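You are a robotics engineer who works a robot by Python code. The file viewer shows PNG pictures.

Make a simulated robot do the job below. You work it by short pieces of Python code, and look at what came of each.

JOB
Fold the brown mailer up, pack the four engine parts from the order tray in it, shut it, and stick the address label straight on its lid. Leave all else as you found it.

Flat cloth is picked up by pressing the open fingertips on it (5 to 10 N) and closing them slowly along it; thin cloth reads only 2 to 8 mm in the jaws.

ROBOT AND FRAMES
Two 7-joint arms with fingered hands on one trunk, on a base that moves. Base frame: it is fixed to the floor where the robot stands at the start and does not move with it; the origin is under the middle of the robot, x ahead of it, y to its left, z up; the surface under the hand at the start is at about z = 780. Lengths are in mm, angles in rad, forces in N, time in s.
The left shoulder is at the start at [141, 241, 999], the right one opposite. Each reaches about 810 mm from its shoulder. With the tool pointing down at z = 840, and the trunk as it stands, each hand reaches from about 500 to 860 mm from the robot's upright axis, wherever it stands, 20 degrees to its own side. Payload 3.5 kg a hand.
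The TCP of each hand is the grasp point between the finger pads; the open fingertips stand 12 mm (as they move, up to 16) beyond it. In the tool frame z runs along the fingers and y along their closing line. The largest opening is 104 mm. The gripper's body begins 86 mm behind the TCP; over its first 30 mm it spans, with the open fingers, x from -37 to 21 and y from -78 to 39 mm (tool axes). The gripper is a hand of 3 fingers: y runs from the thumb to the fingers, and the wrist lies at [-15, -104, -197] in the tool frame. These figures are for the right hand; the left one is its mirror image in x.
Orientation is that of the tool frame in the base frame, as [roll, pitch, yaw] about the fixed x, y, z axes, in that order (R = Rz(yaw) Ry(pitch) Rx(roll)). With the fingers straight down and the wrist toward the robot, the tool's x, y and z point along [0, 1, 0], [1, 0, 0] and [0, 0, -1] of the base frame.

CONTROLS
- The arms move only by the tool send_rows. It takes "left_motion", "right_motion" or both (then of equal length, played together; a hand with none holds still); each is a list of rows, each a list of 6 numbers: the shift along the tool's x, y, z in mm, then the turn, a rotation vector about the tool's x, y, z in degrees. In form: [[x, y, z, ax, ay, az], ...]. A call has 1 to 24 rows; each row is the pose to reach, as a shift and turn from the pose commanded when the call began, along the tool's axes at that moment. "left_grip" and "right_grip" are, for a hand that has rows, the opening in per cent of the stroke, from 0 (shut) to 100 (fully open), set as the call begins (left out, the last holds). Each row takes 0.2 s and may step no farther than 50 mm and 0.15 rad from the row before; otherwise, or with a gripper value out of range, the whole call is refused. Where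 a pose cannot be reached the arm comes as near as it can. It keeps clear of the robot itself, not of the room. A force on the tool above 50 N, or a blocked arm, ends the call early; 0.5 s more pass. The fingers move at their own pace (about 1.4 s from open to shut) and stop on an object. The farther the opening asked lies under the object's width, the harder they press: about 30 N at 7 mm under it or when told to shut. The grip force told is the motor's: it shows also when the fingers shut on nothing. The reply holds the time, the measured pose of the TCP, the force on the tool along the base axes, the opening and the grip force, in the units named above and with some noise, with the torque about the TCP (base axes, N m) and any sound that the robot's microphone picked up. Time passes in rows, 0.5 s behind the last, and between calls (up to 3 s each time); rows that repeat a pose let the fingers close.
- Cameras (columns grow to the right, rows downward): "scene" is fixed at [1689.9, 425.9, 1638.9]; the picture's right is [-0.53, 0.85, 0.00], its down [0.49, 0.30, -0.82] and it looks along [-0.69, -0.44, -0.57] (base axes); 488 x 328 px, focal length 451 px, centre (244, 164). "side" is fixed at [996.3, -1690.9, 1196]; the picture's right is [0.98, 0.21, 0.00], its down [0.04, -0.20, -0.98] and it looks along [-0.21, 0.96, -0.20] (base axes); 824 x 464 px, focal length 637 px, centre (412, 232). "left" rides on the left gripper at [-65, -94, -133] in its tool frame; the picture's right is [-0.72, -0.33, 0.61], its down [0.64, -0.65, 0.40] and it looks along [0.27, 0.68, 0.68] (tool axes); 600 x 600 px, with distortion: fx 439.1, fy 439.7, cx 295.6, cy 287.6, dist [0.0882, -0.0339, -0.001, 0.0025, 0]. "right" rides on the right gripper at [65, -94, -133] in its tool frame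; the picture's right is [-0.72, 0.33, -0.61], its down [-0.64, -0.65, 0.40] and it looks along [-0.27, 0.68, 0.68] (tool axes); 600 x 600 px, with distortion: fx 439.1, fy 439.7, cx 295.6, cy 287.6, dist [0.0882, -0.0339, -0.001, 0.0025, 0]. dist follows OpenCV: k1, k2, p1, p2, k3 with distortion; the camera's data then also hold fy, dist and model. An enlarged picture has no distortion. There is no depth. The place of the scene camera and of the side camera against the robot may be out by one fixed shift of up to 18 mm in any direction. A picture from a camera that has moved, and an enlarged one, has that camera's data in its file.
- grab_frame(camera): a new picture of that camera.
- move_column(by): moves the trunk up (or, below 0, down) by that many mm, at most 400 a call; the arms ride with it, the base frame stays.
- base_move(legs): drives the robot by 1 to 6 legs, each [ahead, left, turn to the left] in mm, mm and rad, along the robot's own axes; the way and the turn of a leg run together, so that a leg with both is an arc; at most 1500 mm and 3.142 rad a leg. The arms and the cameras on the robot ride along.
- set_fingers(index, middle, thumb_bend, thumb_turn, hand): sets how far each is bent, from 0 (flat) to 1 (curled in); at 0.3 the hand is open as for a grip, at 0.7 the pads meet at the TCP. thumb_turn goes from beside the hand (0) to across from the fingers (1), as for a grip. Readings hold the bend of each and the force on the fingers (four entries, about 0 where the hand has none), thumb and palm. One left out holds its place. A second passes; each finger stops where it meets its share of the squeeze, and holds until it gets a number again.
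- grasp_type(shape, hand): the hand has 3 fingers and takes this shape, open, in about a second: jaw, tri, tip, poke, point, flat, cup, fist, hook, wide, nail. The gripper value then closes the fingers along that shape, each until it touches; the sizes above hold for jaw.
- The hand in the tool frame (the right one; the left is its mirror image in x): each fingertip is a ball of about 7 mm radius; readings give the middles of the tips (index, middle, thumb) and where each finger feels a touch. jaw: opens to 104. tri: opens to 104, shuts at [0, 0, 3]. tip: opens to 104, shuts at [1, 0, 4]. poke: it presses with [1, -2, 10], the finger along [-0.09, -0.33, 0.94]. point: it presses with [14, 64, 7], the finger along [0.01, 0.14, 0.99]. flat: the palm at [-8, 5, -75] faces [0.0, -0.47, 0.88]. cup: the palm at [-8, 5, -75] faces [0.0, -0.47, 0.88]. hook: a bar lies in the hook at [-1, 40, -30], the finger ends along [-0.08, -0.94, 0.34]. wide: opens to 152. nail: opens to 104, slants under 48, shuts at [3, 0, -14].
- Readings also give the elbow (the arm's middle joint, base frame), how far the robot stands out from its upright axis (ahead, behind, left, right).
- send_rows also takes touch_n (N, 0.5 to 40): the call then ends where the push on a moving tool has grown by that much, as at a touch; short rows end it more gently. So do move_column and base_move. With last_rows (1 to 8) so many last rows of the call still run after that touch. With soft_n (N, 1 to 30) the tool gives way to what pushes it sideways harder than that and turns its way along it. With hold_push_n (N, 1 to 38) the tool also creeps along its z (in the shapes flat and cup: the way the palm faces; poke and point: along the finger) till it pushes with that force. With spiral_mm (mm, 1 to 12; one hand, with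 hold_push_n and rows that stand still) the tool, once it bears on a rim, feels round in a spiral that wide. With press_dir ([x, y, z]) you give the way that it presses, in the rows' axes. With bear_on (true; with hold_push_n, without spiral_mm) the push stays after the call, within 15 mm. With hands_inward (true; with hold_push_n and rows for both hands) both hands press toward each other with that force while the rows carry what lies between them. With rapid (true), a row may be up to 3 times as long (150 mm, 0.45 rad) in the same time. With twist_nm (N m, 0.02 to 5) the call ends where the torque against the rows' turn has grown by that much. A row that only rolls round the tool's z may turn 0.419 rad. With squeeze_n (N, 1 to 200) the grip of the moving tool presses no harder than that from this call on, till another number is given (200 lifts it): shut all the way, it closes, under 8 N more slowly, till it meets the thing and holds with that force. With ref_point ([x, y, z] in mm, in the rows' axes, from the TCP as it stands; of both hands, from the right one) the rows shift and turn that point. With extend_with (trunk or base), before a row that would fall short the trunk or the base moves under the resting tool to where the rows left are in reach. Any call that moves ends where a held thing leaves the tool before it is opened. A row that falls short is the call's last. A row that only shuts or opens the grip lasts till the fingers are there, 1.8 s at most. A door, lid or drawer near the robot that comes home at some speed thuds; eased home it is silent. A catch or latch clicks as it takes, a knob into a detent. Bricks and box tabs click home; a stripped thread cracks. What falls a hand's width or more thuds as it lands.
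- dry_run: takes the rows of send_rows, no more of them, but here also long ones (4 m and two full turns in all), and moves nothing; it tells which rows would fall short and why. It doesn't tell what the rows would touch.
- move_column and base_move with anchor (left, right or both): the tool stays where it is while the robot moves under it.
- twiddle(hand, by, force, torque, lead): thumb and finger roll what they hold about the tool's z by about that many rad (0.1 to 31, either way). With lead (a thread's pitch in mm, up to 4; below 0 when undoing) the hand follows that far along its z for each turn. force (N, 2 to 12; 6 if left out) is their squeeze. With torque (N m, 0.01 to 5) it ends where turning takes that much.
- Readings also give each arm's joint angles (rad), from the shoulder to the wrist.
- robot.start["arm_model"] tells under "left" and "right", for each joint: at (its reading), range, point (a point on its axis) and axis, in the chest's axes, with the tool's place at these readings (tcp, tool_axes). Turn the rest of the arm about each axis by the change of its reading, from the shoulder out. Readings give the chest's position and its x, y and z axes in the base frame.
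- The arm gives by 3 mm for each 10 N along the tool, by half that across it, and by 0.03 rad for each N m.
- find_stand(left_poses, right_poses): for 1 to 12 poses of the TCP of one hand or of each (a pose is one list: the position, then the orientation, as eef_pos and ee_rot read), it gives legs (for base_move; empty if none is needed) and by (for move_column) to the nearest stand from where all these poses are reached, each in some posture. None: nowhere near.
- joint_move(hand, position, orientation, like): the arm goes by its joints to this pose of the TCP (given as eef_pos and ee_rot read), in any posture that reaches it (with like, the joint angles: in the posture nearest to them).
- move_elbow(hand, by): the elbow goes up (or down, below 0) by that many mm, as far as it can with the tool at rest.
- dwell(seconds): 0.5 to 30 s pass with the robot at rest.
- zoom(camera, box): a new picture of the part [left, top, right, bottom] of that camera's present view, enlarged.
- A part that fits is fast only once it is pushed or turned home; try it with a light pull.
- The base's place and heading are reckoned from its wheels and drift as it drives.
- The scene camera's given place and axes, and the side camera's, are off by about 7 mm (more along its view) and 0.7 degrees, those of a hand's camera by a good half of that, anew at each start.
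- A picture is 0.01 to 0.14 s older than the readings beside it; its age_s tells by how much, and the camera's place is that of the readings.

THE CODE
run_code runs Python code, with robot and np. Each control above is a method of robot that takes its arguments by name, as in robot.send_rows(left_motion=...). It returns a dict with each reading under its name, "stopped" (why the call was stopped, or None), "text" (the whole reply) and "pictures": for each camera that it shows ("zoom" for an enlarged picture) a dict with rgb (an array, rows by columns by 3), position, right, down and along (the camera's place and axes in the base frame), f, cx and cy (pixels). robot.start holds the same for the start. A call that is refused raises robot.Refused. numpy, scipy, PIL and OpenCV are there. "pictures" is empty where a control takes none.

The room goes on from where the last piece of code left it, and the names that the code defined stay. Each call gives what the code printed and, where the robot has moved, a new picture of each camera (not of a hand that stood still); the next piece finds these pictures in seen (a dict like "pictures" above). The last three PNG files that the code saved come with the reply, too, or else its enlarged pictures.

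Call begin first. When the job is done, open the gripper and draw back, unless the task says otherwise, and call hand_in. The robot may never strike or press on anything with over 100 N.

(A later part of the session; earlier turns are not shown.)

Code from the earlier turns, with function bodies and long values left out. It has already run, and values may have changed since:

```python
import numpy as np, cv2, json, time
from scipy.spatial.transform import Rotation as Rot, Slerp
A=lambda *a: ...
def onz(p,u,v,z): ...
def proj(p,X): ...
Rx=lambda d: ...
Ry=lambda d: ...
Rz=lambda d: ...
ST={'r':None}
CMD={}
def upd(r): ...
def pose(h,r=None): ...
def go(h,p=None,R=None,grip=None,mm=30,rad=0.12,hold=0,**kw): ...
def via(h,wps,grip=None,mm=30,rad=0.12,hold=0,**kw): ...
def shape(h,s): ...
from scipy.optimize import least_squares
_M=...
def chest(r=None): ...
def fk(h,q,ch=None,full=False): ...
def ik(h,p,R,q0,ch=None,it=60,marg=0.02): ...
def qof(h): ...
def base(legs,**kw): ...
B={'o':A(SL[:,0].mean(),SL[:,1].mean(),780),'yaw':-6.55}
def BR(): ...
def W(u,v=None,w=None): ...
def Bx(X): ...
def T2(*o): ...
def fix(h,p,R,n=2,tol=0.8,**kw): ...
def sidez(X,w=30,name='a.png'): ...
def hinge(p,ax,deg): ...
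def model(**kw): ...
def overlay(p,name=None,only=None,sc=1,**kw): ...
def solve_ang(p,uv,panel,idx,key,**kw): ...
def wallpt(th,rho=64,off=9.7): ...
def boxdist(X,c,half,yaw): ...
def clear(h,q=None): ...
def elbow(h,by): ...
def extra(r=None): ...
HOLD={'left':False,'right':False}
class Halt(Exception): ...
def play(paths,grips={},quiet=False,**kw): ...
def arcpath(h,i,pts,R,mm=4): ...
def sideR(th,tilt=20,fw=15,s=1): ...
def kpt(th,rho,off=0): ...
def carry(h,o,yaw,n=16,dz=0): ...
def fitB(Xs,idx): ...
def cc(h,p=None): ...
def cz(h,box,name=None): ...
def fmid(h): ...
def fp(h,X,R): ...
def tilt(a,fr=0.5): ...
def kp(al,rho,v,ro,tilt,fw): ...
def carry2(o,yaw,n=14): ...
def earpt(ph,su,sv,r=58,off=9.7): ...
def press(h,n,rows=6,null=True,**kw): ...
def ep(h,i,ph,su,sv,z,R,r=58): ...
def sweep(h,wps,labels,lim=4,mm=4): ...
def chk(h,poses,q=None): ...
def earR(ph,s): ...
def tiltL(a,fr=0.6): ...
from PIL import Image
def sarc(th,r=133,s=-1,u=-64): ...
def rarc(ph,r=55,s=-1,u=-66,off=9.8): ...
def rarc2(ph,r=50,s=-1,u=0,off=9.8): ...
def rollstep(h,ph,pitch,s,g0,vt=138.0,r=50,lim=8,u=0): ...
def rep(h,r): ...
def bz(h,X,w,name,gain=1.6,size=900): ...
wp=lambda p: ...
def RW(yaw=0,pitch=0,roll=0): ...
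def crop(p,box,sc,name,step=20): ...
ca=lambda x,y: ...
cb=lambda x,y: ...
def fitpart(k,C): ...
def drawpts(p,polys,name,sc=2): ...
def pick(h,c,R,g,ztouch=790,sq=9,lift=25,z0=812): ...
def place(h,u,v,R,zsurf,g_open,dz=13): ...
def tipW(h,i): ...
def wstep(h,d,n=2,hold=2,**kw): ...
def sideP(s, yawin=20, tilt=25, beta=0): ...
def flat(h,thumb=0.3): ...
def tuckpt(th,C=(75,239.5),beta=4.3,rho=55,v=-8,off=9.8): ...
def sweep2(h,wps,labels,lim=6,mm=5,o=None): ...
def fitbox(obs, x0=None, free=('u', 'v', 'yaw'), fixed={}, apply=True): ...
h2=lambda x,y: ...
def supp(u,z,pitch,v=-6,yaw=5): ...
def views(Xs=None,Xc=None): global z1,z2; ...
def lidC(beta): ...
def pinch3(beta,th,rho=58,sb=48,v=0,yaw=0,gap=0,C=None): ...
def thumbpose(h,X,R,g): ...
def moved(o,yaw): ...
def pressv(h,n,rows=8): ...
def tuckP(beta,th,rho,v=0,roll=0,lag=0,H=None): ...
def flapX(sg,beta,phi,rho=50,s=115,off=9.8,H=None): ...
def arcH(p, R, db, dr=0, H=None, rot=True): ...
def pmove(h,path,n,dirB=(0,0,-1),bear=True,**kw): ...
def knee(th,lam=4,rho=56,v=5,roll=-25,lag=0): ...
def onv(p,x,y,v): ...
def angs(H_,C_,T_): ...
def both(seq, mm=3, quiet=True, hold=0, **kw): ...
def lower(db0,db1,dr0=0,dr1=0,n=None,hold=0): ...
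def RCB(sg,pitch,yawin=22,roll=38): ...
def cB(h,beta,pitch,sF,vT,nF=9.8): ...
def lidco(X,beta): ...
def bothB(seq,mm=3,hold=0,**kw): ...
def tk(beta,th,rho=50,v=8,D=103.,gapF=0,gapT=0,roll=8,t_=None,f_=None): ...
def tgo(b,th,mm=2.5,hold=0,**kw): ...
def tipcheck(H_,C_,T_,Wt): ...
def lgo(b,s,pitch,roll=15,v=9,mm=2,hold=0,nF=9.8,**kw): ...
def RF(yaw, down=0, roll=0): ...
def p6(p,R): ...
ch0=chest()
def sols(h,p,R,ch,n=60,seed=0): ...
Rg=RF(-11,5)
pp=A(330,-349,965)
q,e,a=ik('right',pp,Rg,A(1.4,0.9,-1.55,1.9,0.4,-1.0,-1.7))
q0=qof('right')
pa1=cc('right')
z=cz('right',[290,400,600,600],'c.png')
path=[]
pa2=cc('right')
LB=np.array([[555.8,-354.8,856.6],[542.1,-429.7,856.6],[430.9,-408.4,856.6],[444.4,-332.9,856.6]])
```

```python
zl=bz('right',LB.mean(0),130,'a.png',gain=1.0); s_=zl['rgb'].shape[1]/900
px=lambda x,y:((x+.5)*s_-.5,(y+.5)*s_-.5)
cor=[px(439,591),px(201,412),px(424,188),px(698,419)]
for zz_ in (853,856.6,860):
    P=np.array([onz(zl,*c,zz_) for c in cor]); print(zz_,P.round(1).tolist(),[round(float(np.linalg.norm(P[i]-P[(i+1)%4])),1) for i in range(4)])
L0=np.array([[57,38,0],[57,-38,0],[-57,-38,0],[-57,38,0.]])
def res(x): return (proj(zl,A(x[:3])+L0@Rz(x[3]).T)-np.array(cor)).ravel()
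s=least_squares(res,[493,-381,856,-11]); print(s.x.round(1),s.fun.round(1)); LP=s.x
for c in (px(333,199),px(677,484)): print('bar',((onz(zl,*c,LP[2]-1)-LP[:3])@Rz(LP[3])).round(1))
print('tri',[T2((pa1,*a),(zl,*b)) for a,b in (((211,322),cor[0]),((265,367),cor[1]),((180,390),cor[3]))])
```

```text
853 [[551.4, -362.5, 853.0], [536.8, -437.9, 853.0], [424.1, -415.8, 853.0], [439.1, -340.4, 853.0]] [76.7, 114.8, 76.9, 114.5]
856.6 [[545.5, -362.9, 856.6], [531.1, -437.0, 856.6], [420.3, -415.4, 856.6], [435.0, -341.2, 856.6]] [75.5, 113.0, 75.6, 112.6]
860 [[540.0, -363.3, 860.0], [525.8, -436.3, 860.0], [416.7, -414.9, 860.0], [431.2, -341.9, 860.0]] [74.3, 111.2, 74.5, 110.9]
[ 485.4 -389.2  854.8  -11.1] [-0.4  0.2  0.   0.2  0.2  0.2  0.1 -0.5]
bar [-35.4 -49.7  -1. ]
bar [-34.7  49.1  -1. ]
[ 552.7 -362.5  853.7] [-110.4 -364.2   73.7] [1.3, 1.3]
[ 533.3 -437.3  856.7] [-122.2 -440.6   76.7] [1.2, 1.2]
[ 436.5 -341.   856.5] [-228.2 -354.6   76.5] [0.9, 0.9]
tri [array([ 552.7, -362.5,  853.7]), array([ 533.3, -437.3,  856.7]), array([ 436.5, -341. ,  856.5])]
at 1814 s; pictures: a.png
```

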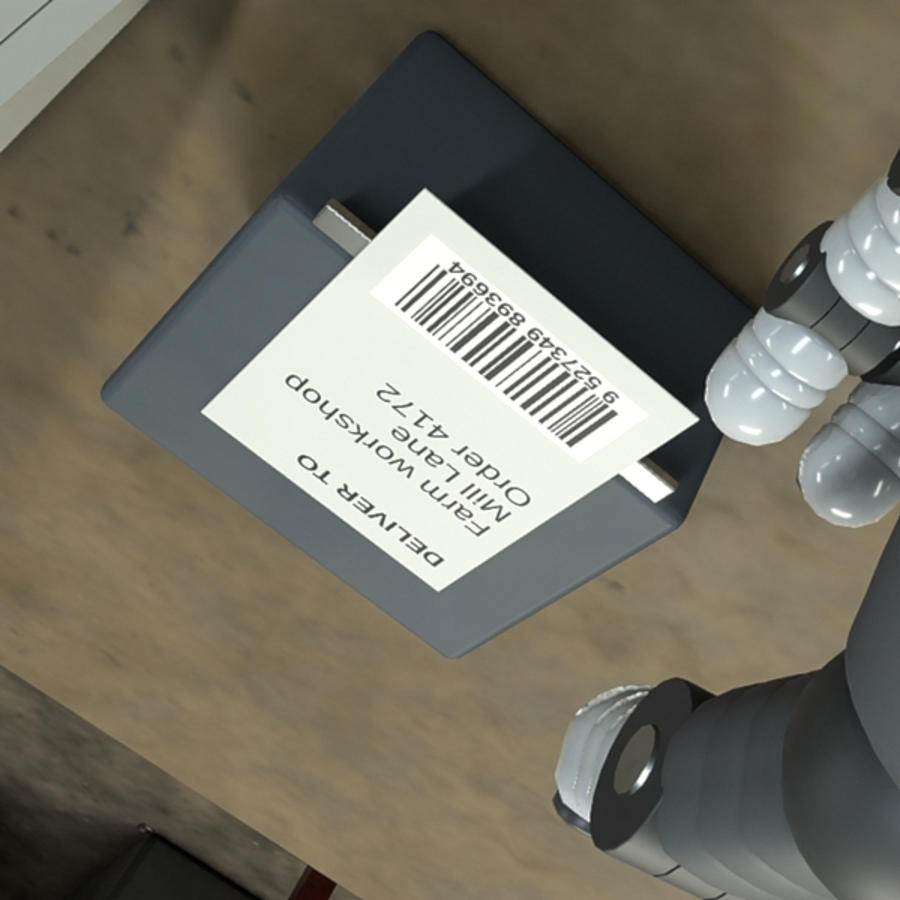

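```python
def LW(a,b=0,c=0): return A(LP[:3])+Rz(LP[3])@A(a,b,c)
Rg=RF(LP[3],2)
PIN=A(-1.5,-0.5,3.5)
CMD.clear()
via('right',[(LW(-125,0,45)-Rg@PIN,Rg),(LW(-85,0,0)-Rg@PIN,Rg)],grip=24,mm=12,hold=1,quiet=True)
fix('right',LW(-80,0,0)-Rg@PIN,Rg)
print(pose('right')[0],[tipW('right',i) for i in range(3)],np.round(qof('right'),2),clear('right'))
zl=bz('right',LW(-10),190,'a.png',gain=1.0); s_=zl['rgb'].shape[1]/900
print(((proj(zl,A(LP[:3])+L0@Rz(LP[3]).T)+.5)/s_-.5).round())
sidez(A(430,-380,850),60,'b.png')
sc_=cc('scene'); uv=proj(sc_,A(440,-380,860))[0]
z=cz('scene',[uv[0]-45,uv[1]-30,uv[0]+45,uv[1]+30],'c.png'); Image.fromarray(z['rgb']).resize((976,656)).save('c.png')
```

```text
[ 404.3 -374.3  854.6] [array([ 406.1, -381.4,  834.2]), array([ 409.9, -364. ,  836.2]), array([ 407.4, -374.9,  874.6])] [ 1.6  0.9 -2.1  1.8  0.3 -0.9 -1.4] {'table': 109, 'tray': 149, 'disp': 131, 'board': 206}
[[436. 615.]
 [196. 452.]
 [403. 290.]
 [708. 528.]]
at 1818 s; pictures: scene, right, side, a.png, b.png, c.png
```

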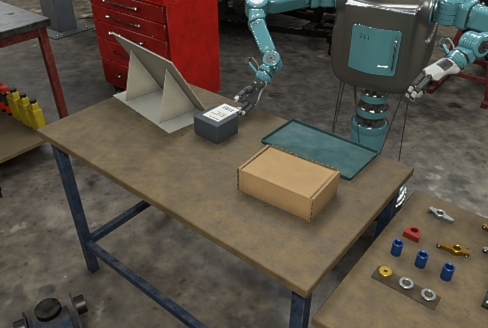

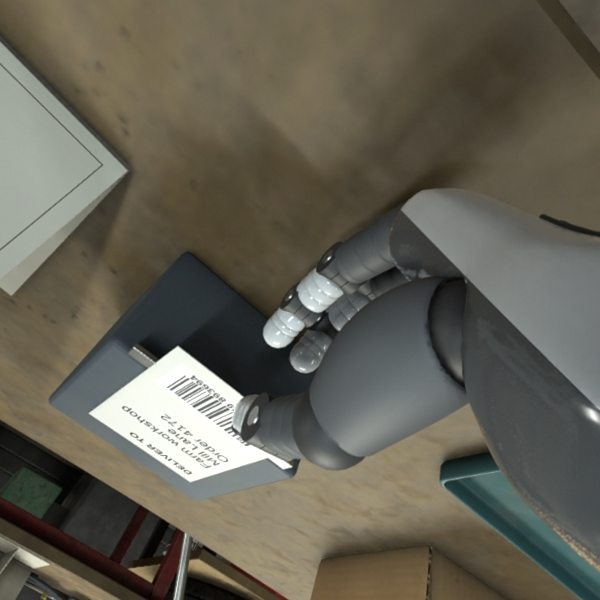

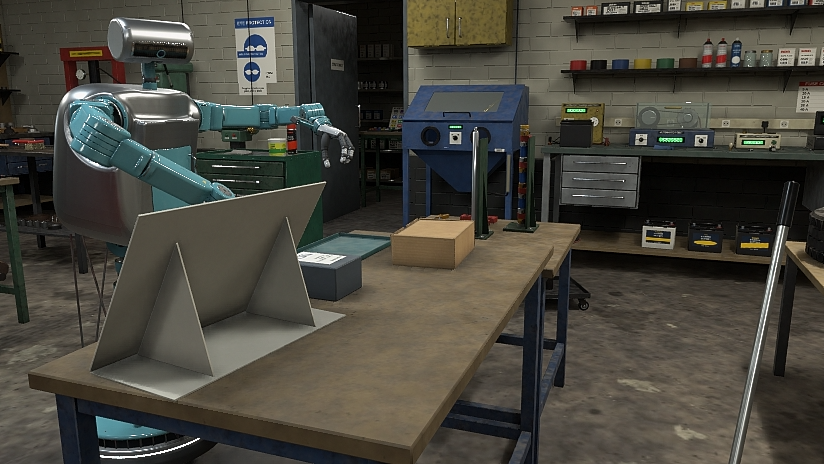

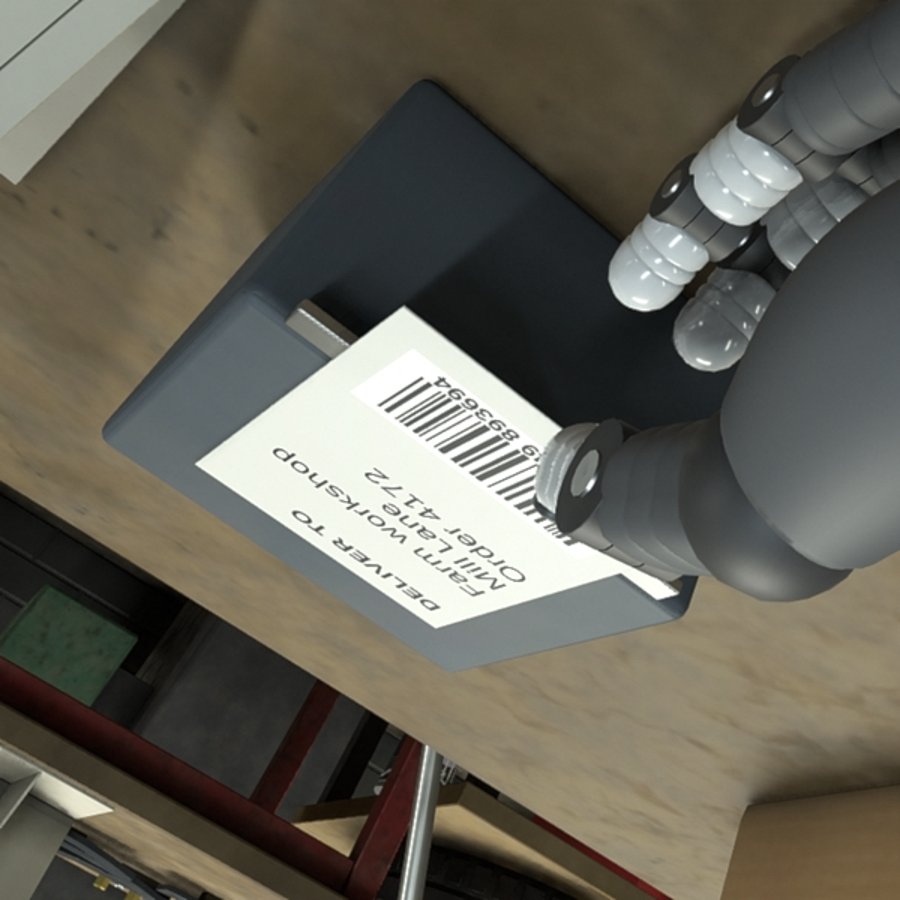

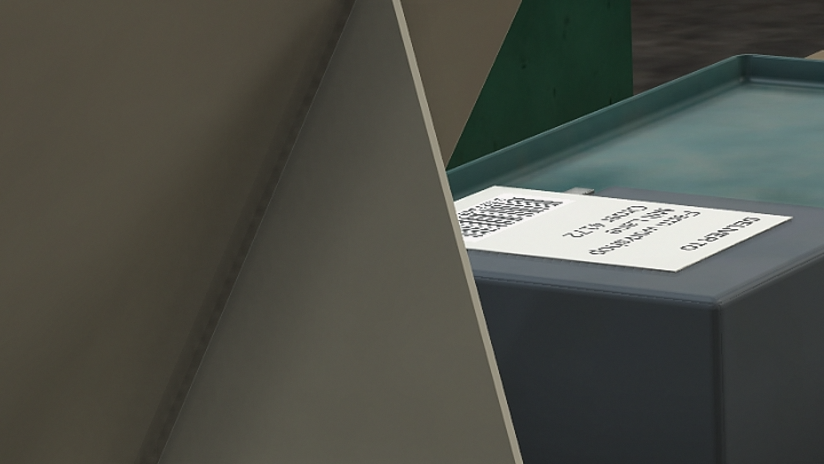

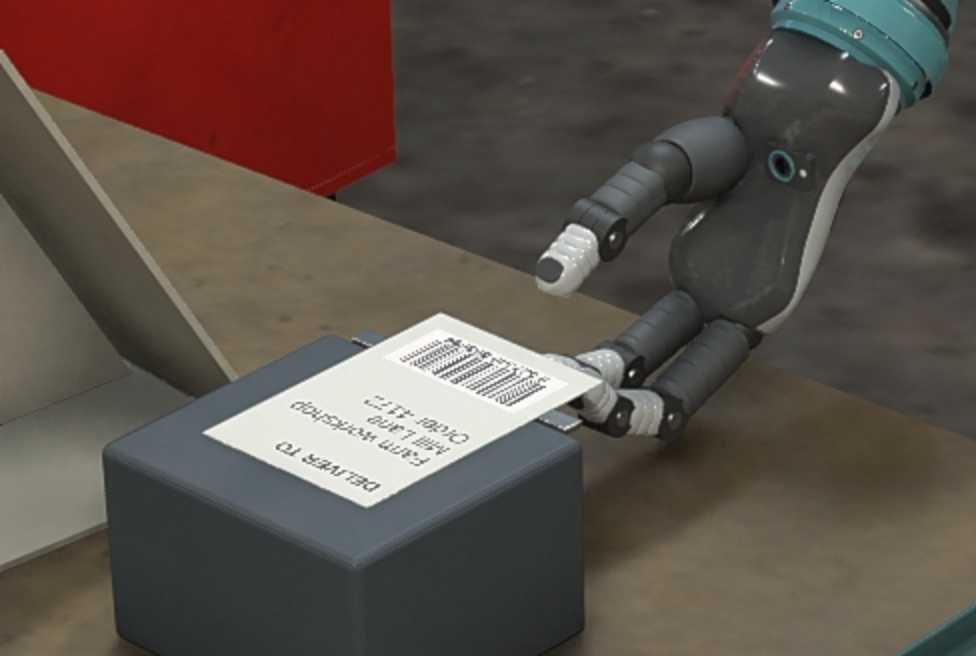

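```python
cor2=[px(436,628),px(195,464),px(404,305)]
def res(x): return (proj(zl,A(x[:3])+L0[:3]@Rz(x[3]).T)-np.array(cor2)).ravel()
s=least_squares(res,LP); print(s.x.round(1),s.fun.round(1))
for zz_ in (855,856.6,858):
    P=np.array([onz(zl,*c,zz_) for c in cor2]); print(zz_,P.round(1).tolist(),[round(float(np.linalg.norm(P[i]-P[(i+1)%4])),1) for i in range(2)],'bar',onz(zl,*px(306,299),zz_-1).round(1))
pr=cc('right'); print(proj(pr,np.array([tipW('right',i) for i in range(3)])).round())
```

```text
[ 484.5 -387.6  857.8  -11.1] [ 0.2  0.  -0.1 -0.2 -0.1  0.1]
855 [[556.2, -359.9, 855.0], [541.1, -436.5, 855.0], [425.9, -414.0, 855.0]] [78.0, 117.4] bar [ 444.  -430.2  854. ]
856.6 [[551.6, -360.7, 856.6], [536.7, -436.1, 856.6], [423.3, -413.9, 856.6]] [76.8, 115.6] bar [ 441.2 -429.9  855.6]
858 [[547.6, -361.4, 858.0], [532.9, -435.7, 858.0], [421.0, -413.9, 858.0]] [75.8, 114.0] bar [ 438.6 -429.6  857. ]
[[277. 330.]
 [303. 358.]
 [254. 415.]]
at 1818 s; pictures: none, as the robot has not moved
```

```python
LP=A(485.5,-387.5,857,-11.1)
CMD.clear(); fix('right',LW(-66)-Rg@PIN,Rg)
go('right',LW(-46.5)-Rg@PIN,Rg,mm=2.5,touch_n=1.5,hold=1,quiet=True)
fix('right',LW(-46.5)-Rg@PIN,Rg,n=1,tol=1.0)
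print([((tipW('right',i)-LP[:3])@Rz(LP[3])).round(1) for i in range(3)],ST['r']['right_force'],ST['r']['right_finger forces'])
bz('right',LW(-30),170,'b.png',gain=1.0)
r=upd(robot.send_rows(right_motion=[[0]*6]*8,right_grip=0,squeeze_n=8)); extra(r); CMD.clear()
print(r['stopped'],r['right_width'],r['right_finger_force'],r['right_finger forces'],r.get('right_touch'),r['right_force'],r['right_fingertips'])
print([((tipW('right',i)-LP[:3])@Rz(LP[3])).round(1) for i in range(3)])
zl=bz('right',LW(-30),170,'a.png',gain=1.0)
z=cz('scene',[uv[0]-45,uv[1]-30,uv[0]+45,uv[1]+30],'c.png'); Image.fromarray(z['rgb']).resize((976,656)).save('c.png')
```

```text
[array([-45.6,  -9.2, -20.8]), array([-45.2,   8.6, -18.8]), array([-45.4,  -2.6,  19.6])] [0.7, -0.4, 0.0] [0.0, 0.1, 0.0, 0.1, 0.0, 0.0]
None 0.0 8.0 [4.0, 2.9, 0.1, 0.0, 7.0, 0.0] [[6.7, -1.1, 2.9], [-11.2, -1.9, 2.8], [0.4, -2.6, 2.6]] [-0.3, -0.1, 0.4] [[5.9, 3.9, 4.5], [-10.7, 3.3, 4.7], [-0.3, -6.7, 2.1]]
[array([-44.5,  -8.6,  -4.5]), array([-44.2,   7.9,  -3.9]), array([-46.5,  -2.5,   6.2])]
at 1824 s; pictures: scene, right, side, b.png, a.png, c.png
```

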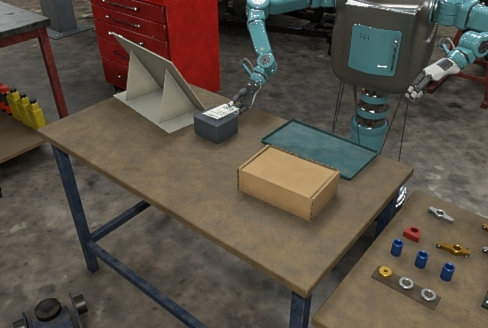

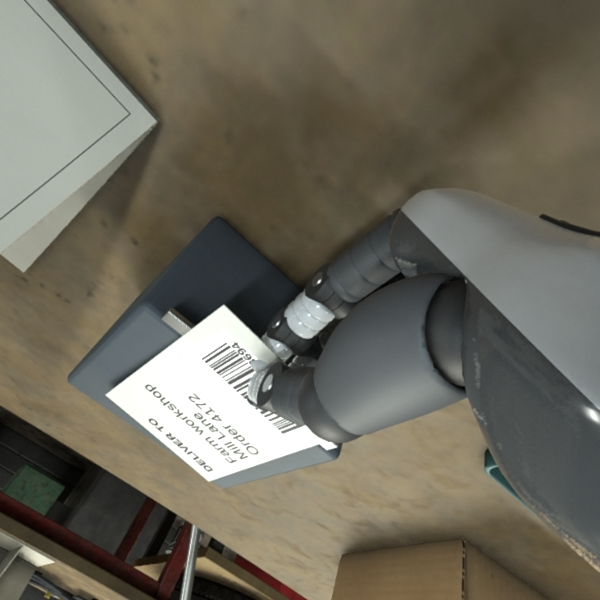

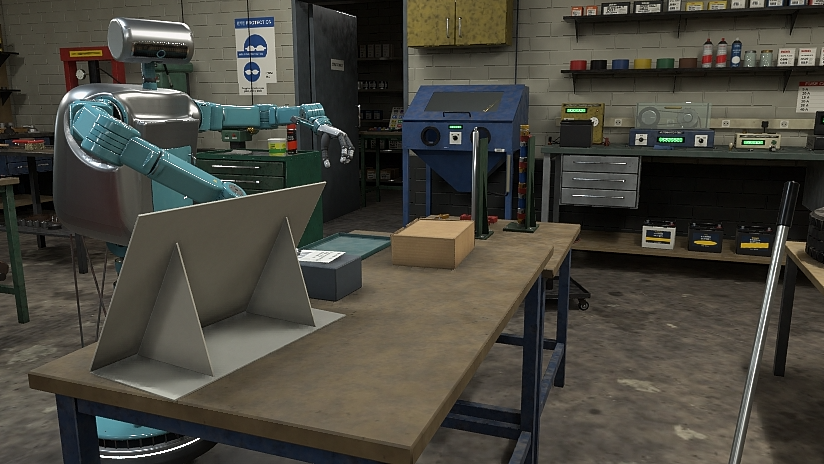

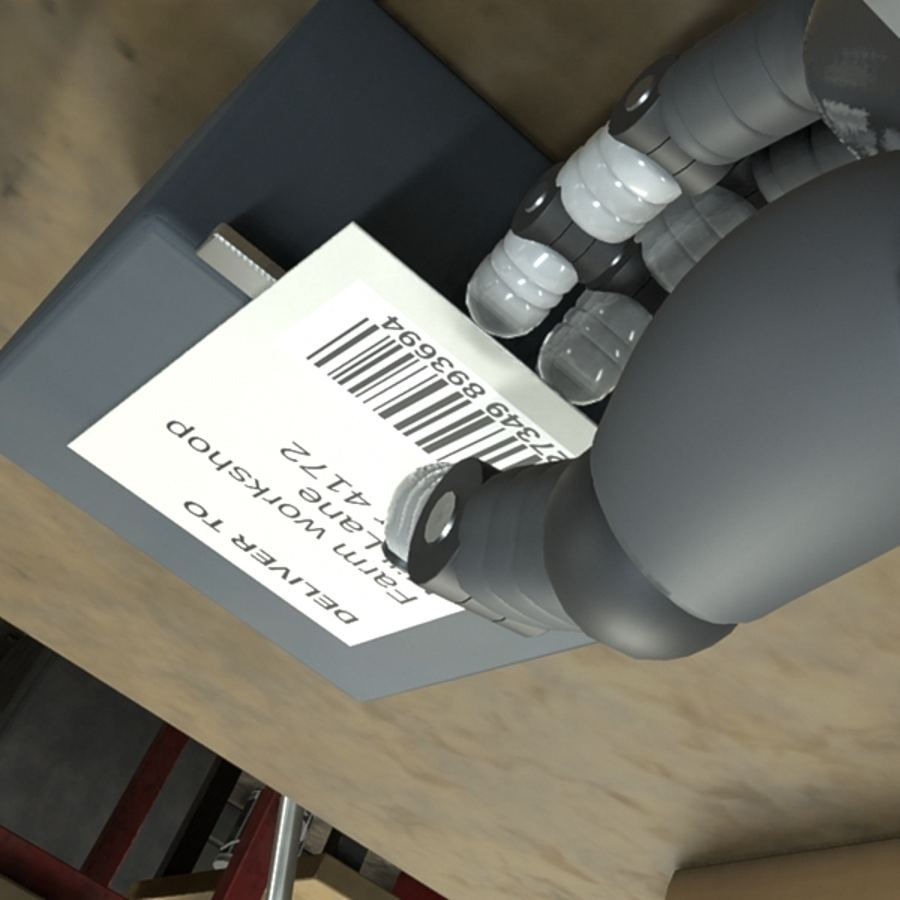

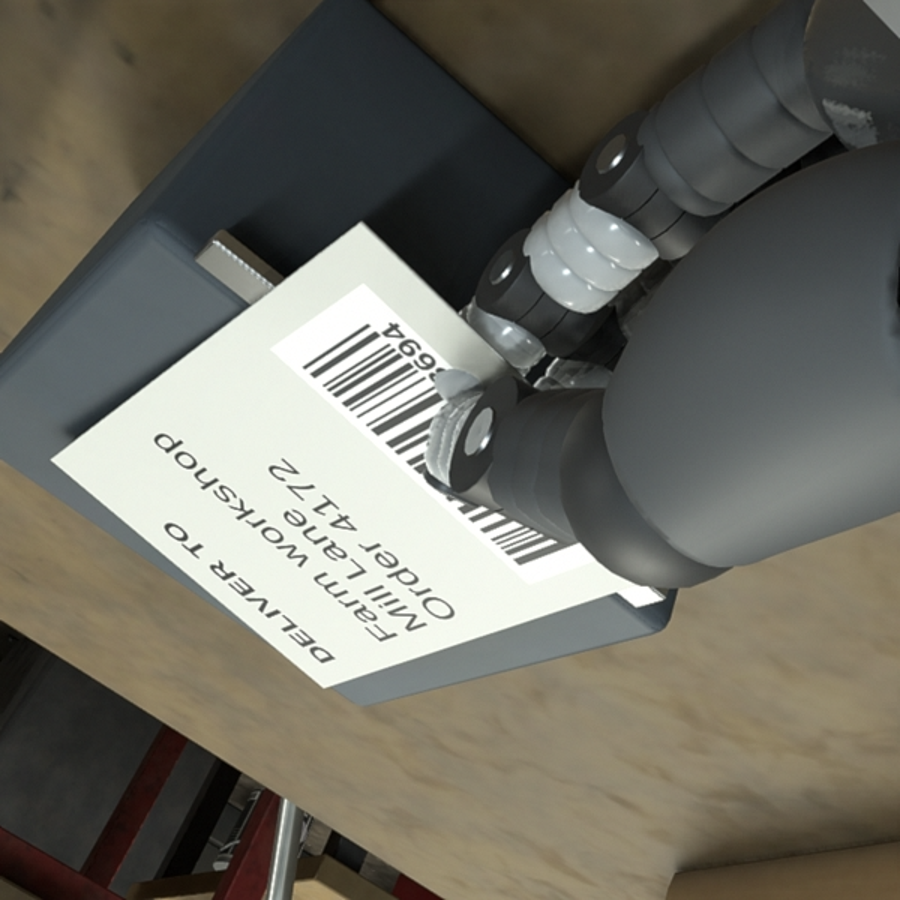

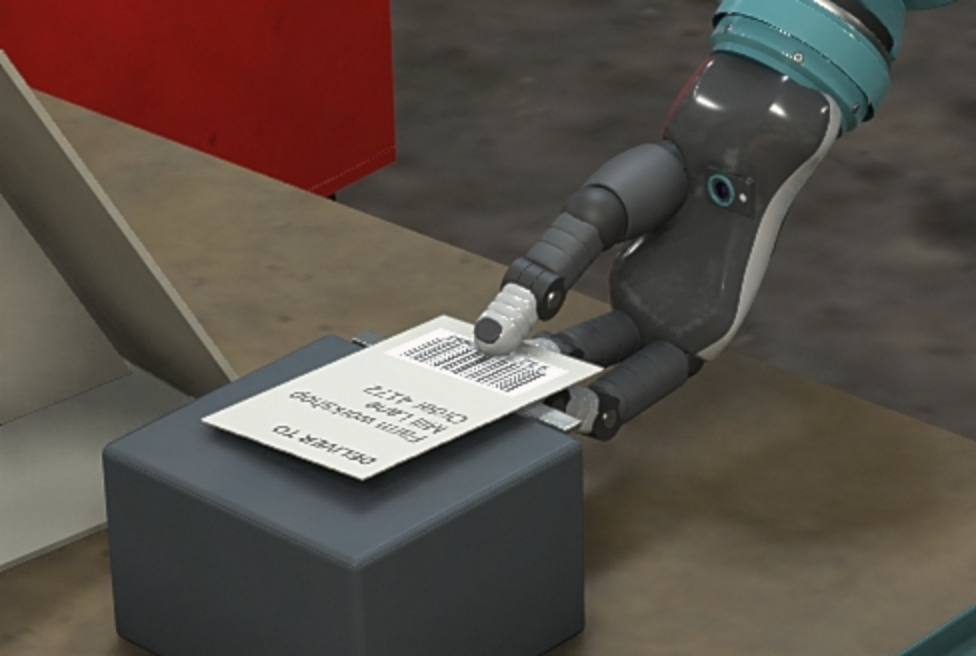

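```python
HOLD['right']=True
p,R=pose('right'); CMD.clear()
go('right',p+A(-3,0,15),R,mm=3,squeeze_n=5,quiet=True); r=ST['r']; print(r['right_finger forces'],r['right_fingertips'],r['right_force'])
go('right',p+A(-10,5,90),R,mm=8,hold=1,quiet=True); r=ST['r']; print(r['right_finger forces'],r['right_fingertips'],r['right_force'])
p,R=pose('right')
zl=bz('right',p+R@A(0,0,35),170,'a.png',gain=1.0); s_=zl['rgb'].shape[1]/900
uv=proj(sc_,p+A(40,0,-30))[0]
z=cz('scene',[uv[0]-60,uv[1]-40,uv[0]+60,uv[1]+40],'c.png'); Image.fromarray(z['rgb']).resize((976,656)).save('c.png')
```

```text
[2.4, 1.8, 0.0, 0.0, 4.3, 0.1] [[5.9, 5.5, 4.0], [-10.7, 3.3, 4.7], [0.1, -7.1, 3.2]] [-0.7, 0.3, 0.4]
[2.2, 1.8, 0.0, 0.0, 3.9, 0.0] [[5.9, 5.5, 4.0], [-10.7, 3.3, 4.7], [-1.5, -7.4, 3.4]] [0.6, 0.0, 0.4]
at 1828 s; pictures: scene, right, side, a.png, c.png
```

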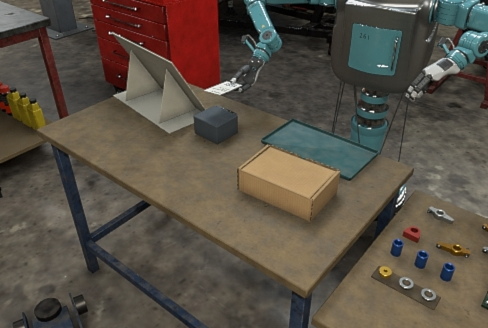

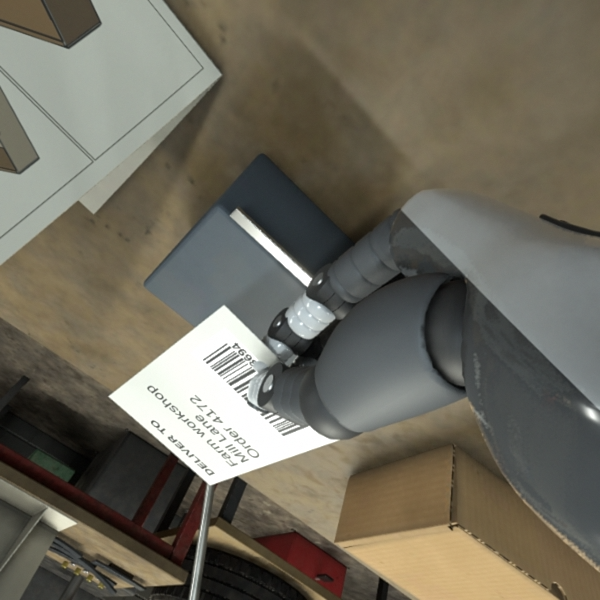

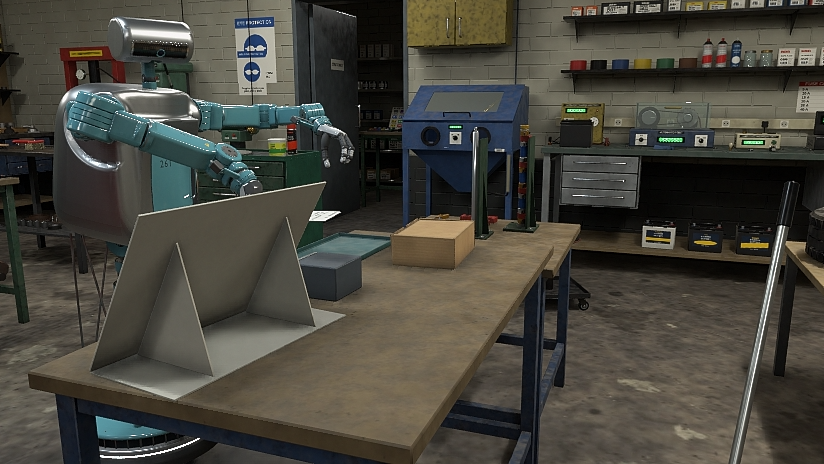

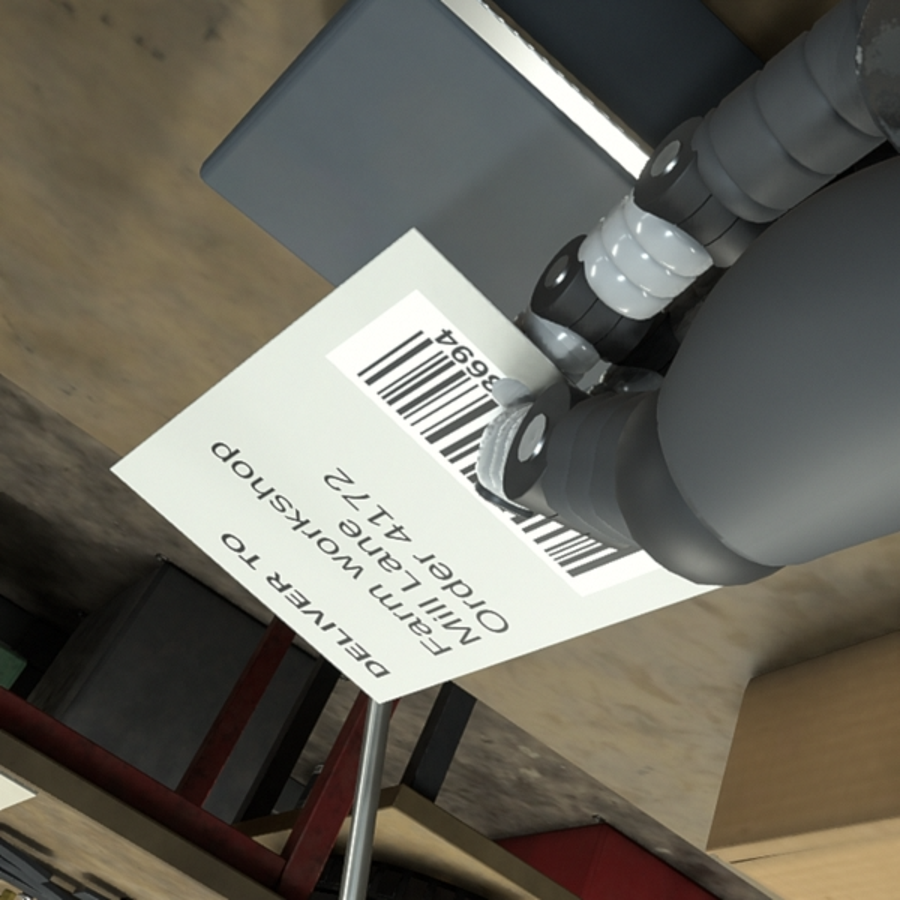

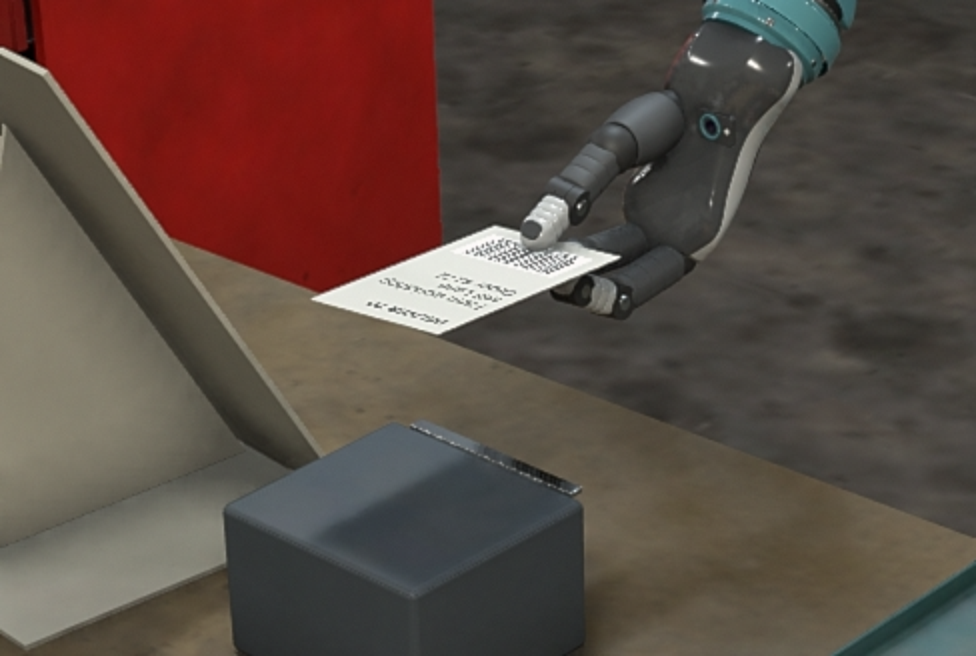

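```python
def labelfit(zl,cor,edge=None,x0=None):
    p,R=pose('right')
    # label frame in tool: a=z, b=-x, c=-y
    M0=np.c_[A(0,0,1),A(-1,0,0),A(0,-1,0)]
    def TR(x): return A(x[:3]),Rot.from_rotvec(x[3:6]).as_matrix()@M0
    def res(x):
        t,Q=TR(x); Pw=p+(t+L0@Q.T)@R.T; uv=proj(zl,Pw); out=list((uv[:3]-np.array(cor)).ravel())
        if edge is not None:
            d=uv[3]-uv[0]; d/=np.linalg.norm(d); e=A(edge)-uv[0]; out.append(d[0]*e[1]-d[1]*e[0])
        out.append(0.5*((A(0,-1.2,3.5)-t)@Q[:,2]))
        return np.array(out)
    s=least_squares(res,x0 if x0 is not None else [0,-3,50,0,0,0]); t,Q=TR(s.x)
    print('label in tool',t.round(1),np.degrees(s.x[3:]).round(2),'res',s.fun.round(1)); return t,Q
LT,LQ=labelfit(zl,[px(383,703),px(110,469),px(415,227)],px(715,587))
CMD.clear()
chk('right',[(A(390,-220,960),RF(-5,5)),(A(335,-60,965),RF(-3,10))])
via('right',[(A(390,-220,960),RF(-5,5)),(A(335,-60,965),RF(-3,10))],mm=12,rad=0.05,quiet=True)
print(np.round(qof('right'),2),ST['r']['right_elbow'],ST['r']['right_finger forces'])
base([[300,0,0]]); CMD.clear(); print(pose('right')[0],pose('left')[0],ST['r']['right_finger forces'])
```

```text
label in tool [-1.5 -6.6 49.4] [ 4.6 -0.2  5.7] res [-0.4 -0.4  0.4  0.5  0.  -0.2 -0.1 -0.7]
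  err 0.0 q [1.88, 0.68, -1.98, 1.99, 0.64, -1.19, -1.45] marg 0.53 {'table': 224, 'tray': 176, 'disp': 228, 'board': 366}
  err 0.0 q [1.85, 0.23, -1.84, 1.91, 0.84, -1.46, -1.3] marg 0.55 {'table': 272, 'tray': 212, 'disp': 351, 'board': 445}
[ 1.9  0.2 -1.9  1.9  0.8 -1.4 -1.3] [152.0, -309.8, 1179.4] [2.4, 1.9, 0.0, 0.0, 4.4, 0.0]
None [82.8, -22.6, -0.01] [145.0, -21.8, 1154.0]
[642.2 -62.4 963.9] [ 639.8  228.8 1007.5] [2.3, 1.8, 0.0, 0.1, 4.4, 0.0]
at 1837 s; pictures: scene, right, left, side
```

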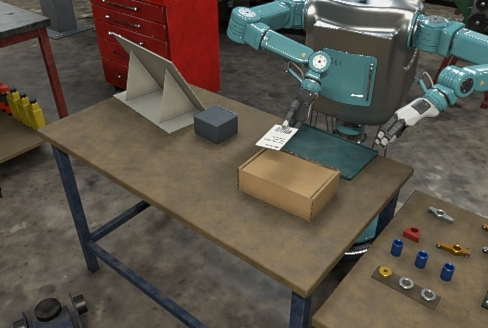

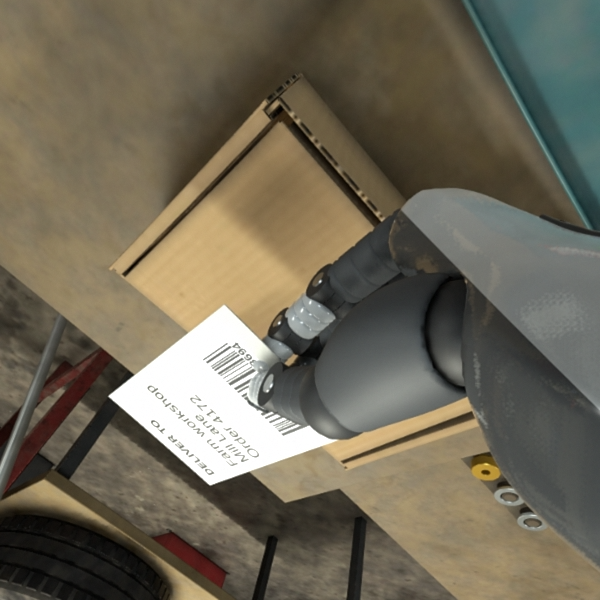

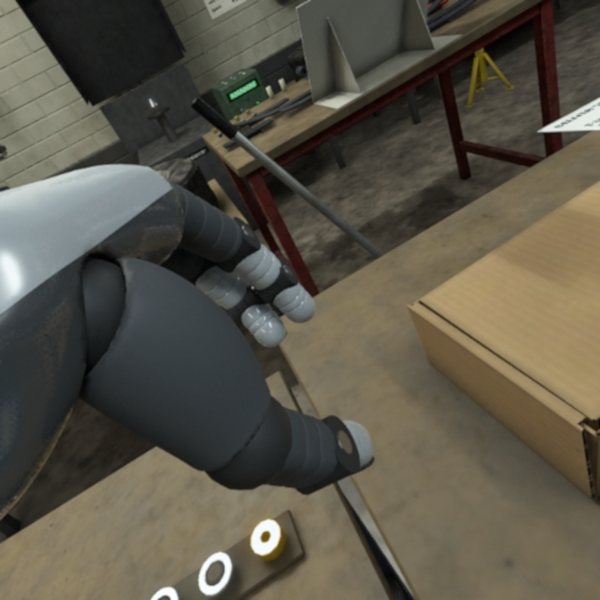

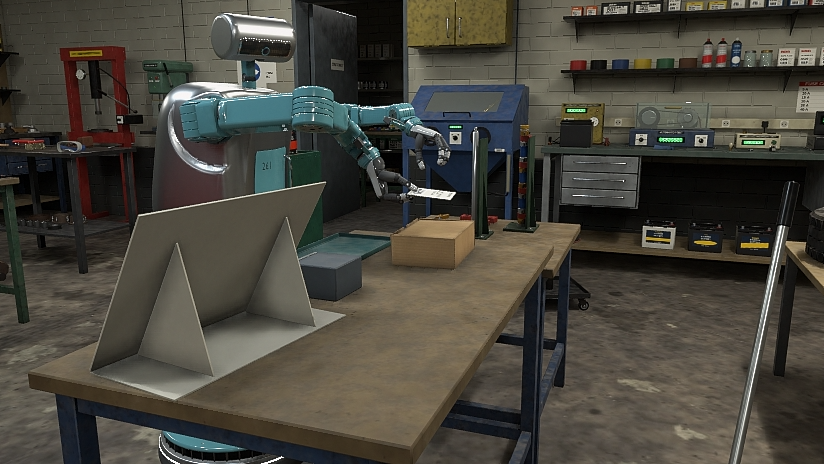

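```python
za=cz('right',[90,50,330,290]); zb=cz('right',[300,360,480,540])
def save(z,name,gain=1.0,size=960): Image.fromarray(np.clip(z['rgb']*gain,0,255).astype('uint8')).resize((size,size),Image.BICUBIC).save(name)
save(za,'a.png',1.15); save(zb,'b.png',1.15); print(za['rgb'].shape)
pr=cc('right')
for n,c,zz_ in (('back right',(110,267),861),('back left',(345,468),861),('front right',(300,74),859),('lid fr',(281,120),857),('lid br',(127,276),860.5)): X=onz(pr,*c,zz_); print(n,X.round(1),Bx(X))
```

```text
(600, 600, 3)
back right [ 763.4 -154.4  861. ] [  78.1 -135.9   81. ]
back left [788.5  95.8 861. ] [ 77.9 115.5  81. ]
front right [ 580.6 -133.5  859. ] [-105.8 -133.6   79. ]
lid fr [ 603.8 -127.4  857. ] [ -83.4 -125.1   77. ]
lid br [ 761.1 -142.   860.5] [  74.6 -123.8   80.5]
at 1837 s; pictures: a.png, b.png
```

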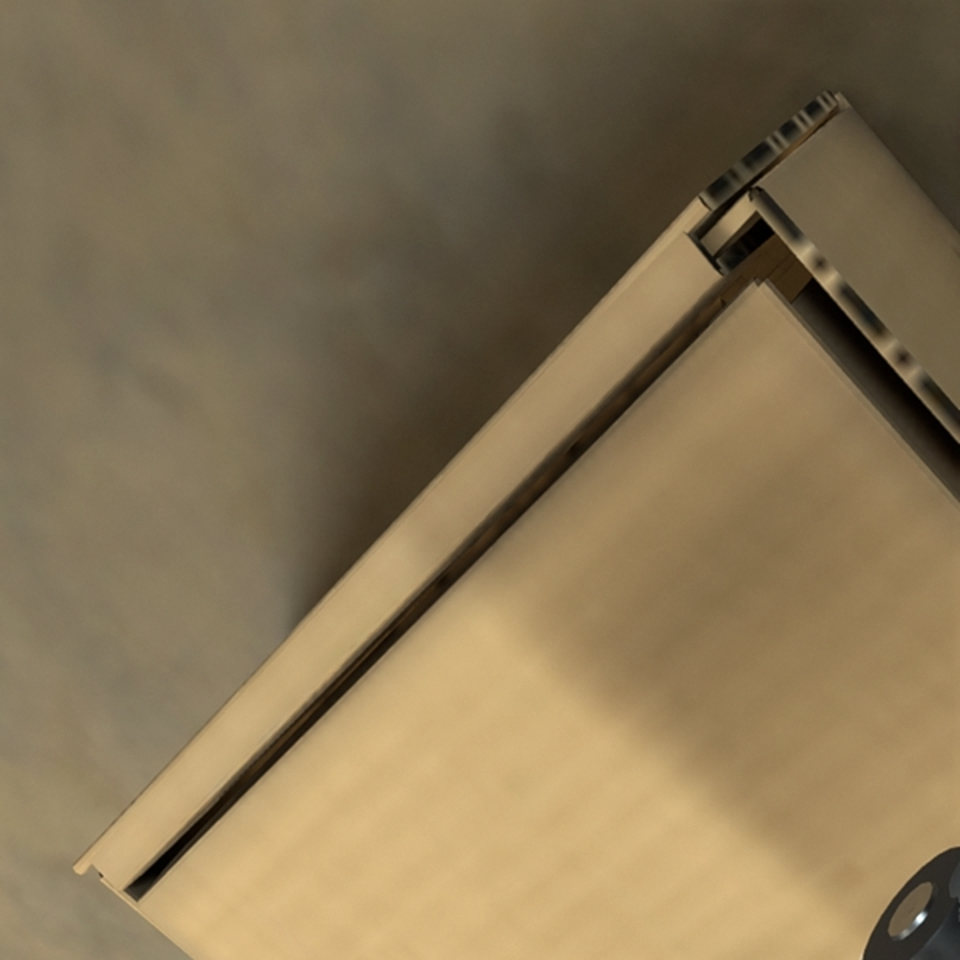

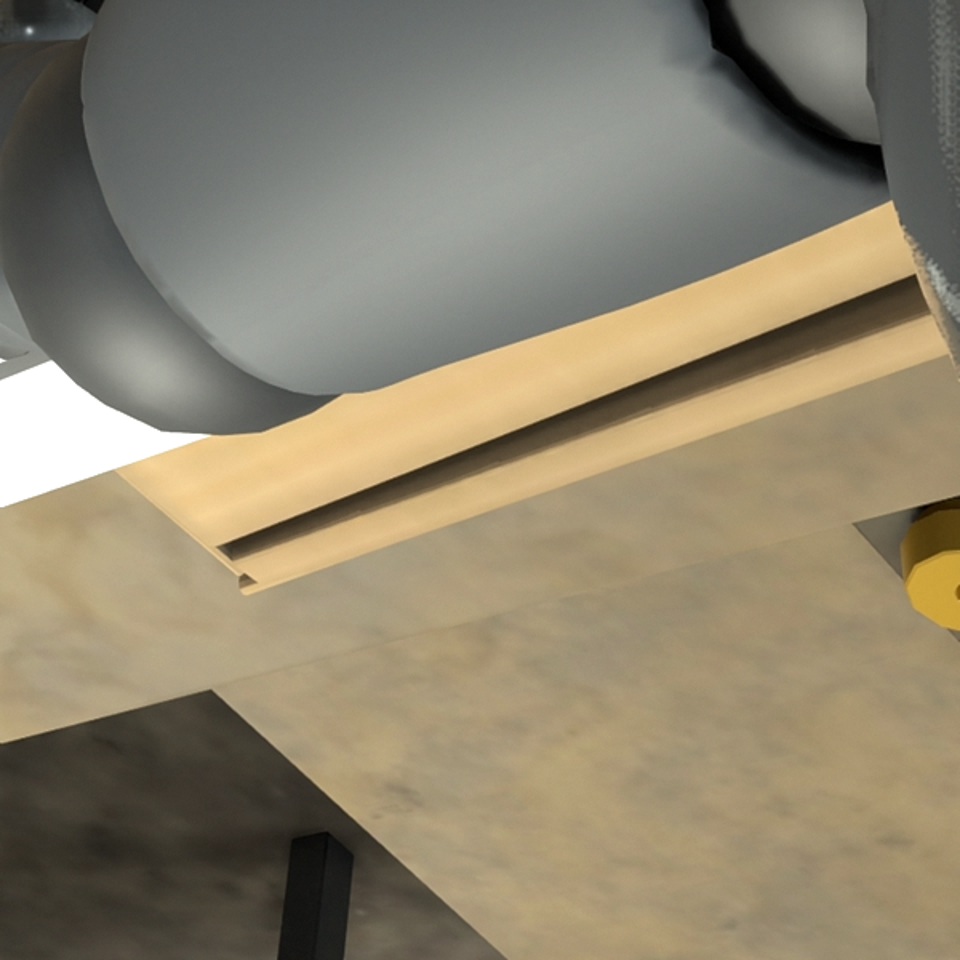

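```python
q6=lambda x,y:((x+.5)/1.6-.5,(y+.5)/1.6-.5)
for dz in (0,-2):
    pts={'lid br':onz(za,*q6(137,899),860.7+dz),'lid fr':onz(za,*q6(756,285),857+dz),'wall br':onz(za,*q6(77,871),861+dz),'wall fr':onz(za,*q6(703,199),861+dz),
     'fw1':onz(za,*q6(762,197),859+dz),'fw2':onz(za,*q6(950,420),859+dz),'lid bl':onz(zb,*q6(217,547),860.7+dz),'lid l2':onz(zb,*q6(915,275),858+dz),'wall bl':onz(zb,*q6(243,593),861+dz),'wall l2':onz(zb,*q6(945,355),861+dz)}
    for k,X in pts.items(): print(k,X.round(1),Bx(X))
    an=lambda a,b,o=0: round(float(np.degrees(np.arctan2(*(pts[b]-pts[a])[[1,0]]))-o),2)
    print('yaws',an('lid fr','lid br'),an('wall fr','wall br'),an('lid br','lid bl',90),an('wall br','wall bl',90),an('lid l2','lid bl'),an('wall l2','wall bl'),an('fw1','fw2',90),'w',np.linalg.norm(pts['lid bl']-pts['lid br']).round(1),np.linalg.norm(pts['wall bl']-pts['wall br']).round(1),np.linalg.norm(pts['wall fr']-pts['wall br']).round(1))
```

```text
lid br [ 762.3 -142.9  860.7] [  75.9 -124.6   80.7]
lid fr [ 605.3 -127.2  857. ] [ -81.8 -124.8   77. ]
wall br [ 765.4 -153.7  861. ] [  80. -135.   81.]
wall fr [ 600.4 -138.6  861. ] [ -85.6 -136.6   81. ]
fw1 [ 595.7 -133.3  859. ] [ -90.8 -131.8   79. ]
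fw2 [599.9 -97.4 859. ] [-90.2 -95.7  79. ]
lid bl [785.4  87.2 860.7] [ 75.7 106.7  80.7]
lid l2 [663.1  98.6 858. ] [-47.2 105.6  78. ]
wall bl [790.4  97.7 861. ] [ 79.5 117.6  81. ]
wall l2 [667.7 110.3 861. ] [-43.8 117.8  81. ]
yaws -5.73 -5.24 -5.74 -5.68 -5.31 -5.87 -6.65 w 231.3 252.7 165.7
lid br [ 764.5 -143.1  858.7] [  78.1 -124.6   78.7]
lid fr [ 606.1 -127.2  855. ] [ -81.1 -124.8   75. ]
wall br [ 767.6 -154.   859. ] [  82.3 -135.1   79. ]
wall fr [ 601.1 -138.7  859. ] [ -84.9 -136.7   79. ]
fw1 [ 596.4 -133.4  857. ] [ -90.1 -131.8   77. ]
fw2 [600.7 -97.1 857. ] [-89.5 -95.4  77. ]
lid bl [787.8  89.1 858.7] [ 77.8 108.8  78.7]
lid l2 [664.3 100.5 856. ] [-46.2 107.7  76. ]
wall bl [792.8  99.7 859. ] [ 81.7 119.8  79. ]
wall l2 [669.1 112.4 859. ] [-42.7 120.   79. ]
yaws -5.73 -5.24 -5.74 -5.68 -5.3 -5.87 -6.65 w 233.4 254.9 167.1
at 1837 s; pictures: none, as the robot has not moved
```

```python
B['o']=B['o']+BR()@A(-4.5,-9,0); B['yaw']=-5.7
def lab(alpha,h,u=58.5,v=-12,yaw=0,roll=0):
    # far edge centre at (u,v,h); far end down by alpha
    Rl=BR()@Rz(yaw)@Ry(alpha)@Rx(roll); R=Rl@LQ.T; c=W(u,v,h)-Rl@A(57,0,0)
    return c-R@LT,R
chk('right',[lab(17,115),lab(17,80.5),lab(17,80.5,u=10)])
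CMD.clear(); go('right',*lab(17,112),mm=8,rad=0.04,hold=1,quiet=True); fix('right',*lab(17,108))
shape('left','poke'); print(ST['r']['left_fingertips'],ST['r']['left_bend'],ST['r']['right_finger forces'])
p,R=pose('right')
zl=bz('right',p+R@A(0,0,35),170,'a.png',gain=1.0); s_=zl['rgb'].shape[1]/900
print(((proj(zl,p+(LT+L0@LQ.T)@R.T)+.5)/s_-.5).round())
sidez(W(0,-20,110),70,'b.png')
```

```text
err 0.3 q [1.81, 0.06, -1.83, 1.61, 1.08, -1.44, -1.47] marg 0.46 {'table': 201, 'tray': 169, 'disp': 261, 'board': 303}
  err 0.0 q [1.75, 0.04, -1.88, 1.57, 1.02, -1.39, -1.44] marg 0.44 {'table': 166, 'tray': 134, 'disp': 242, 'board': 300}
  err 0.0 q [1.75, 0.03, -1.89, 1.74, 1.0, -1.48, -1.29] marg 0.43 {'table': 166, 'tray': 134, 'disp': 244, 'board': 302}
[[-2.4, 3.6, 3.6], [8.1, -2.4, -44.9], [-11.7, 0.4, -36.9]] [0.7, 0.91, 1.0, 0.92] [2.5, 1.9, 0.1, 0.1, 4.5, 0.0]
[[384. 702.]
 [113. 469.]
 [418. 226.]
 [769. 569.]]
at 1842 s; pictures: scene, right, left, side, a.png, b.png
```

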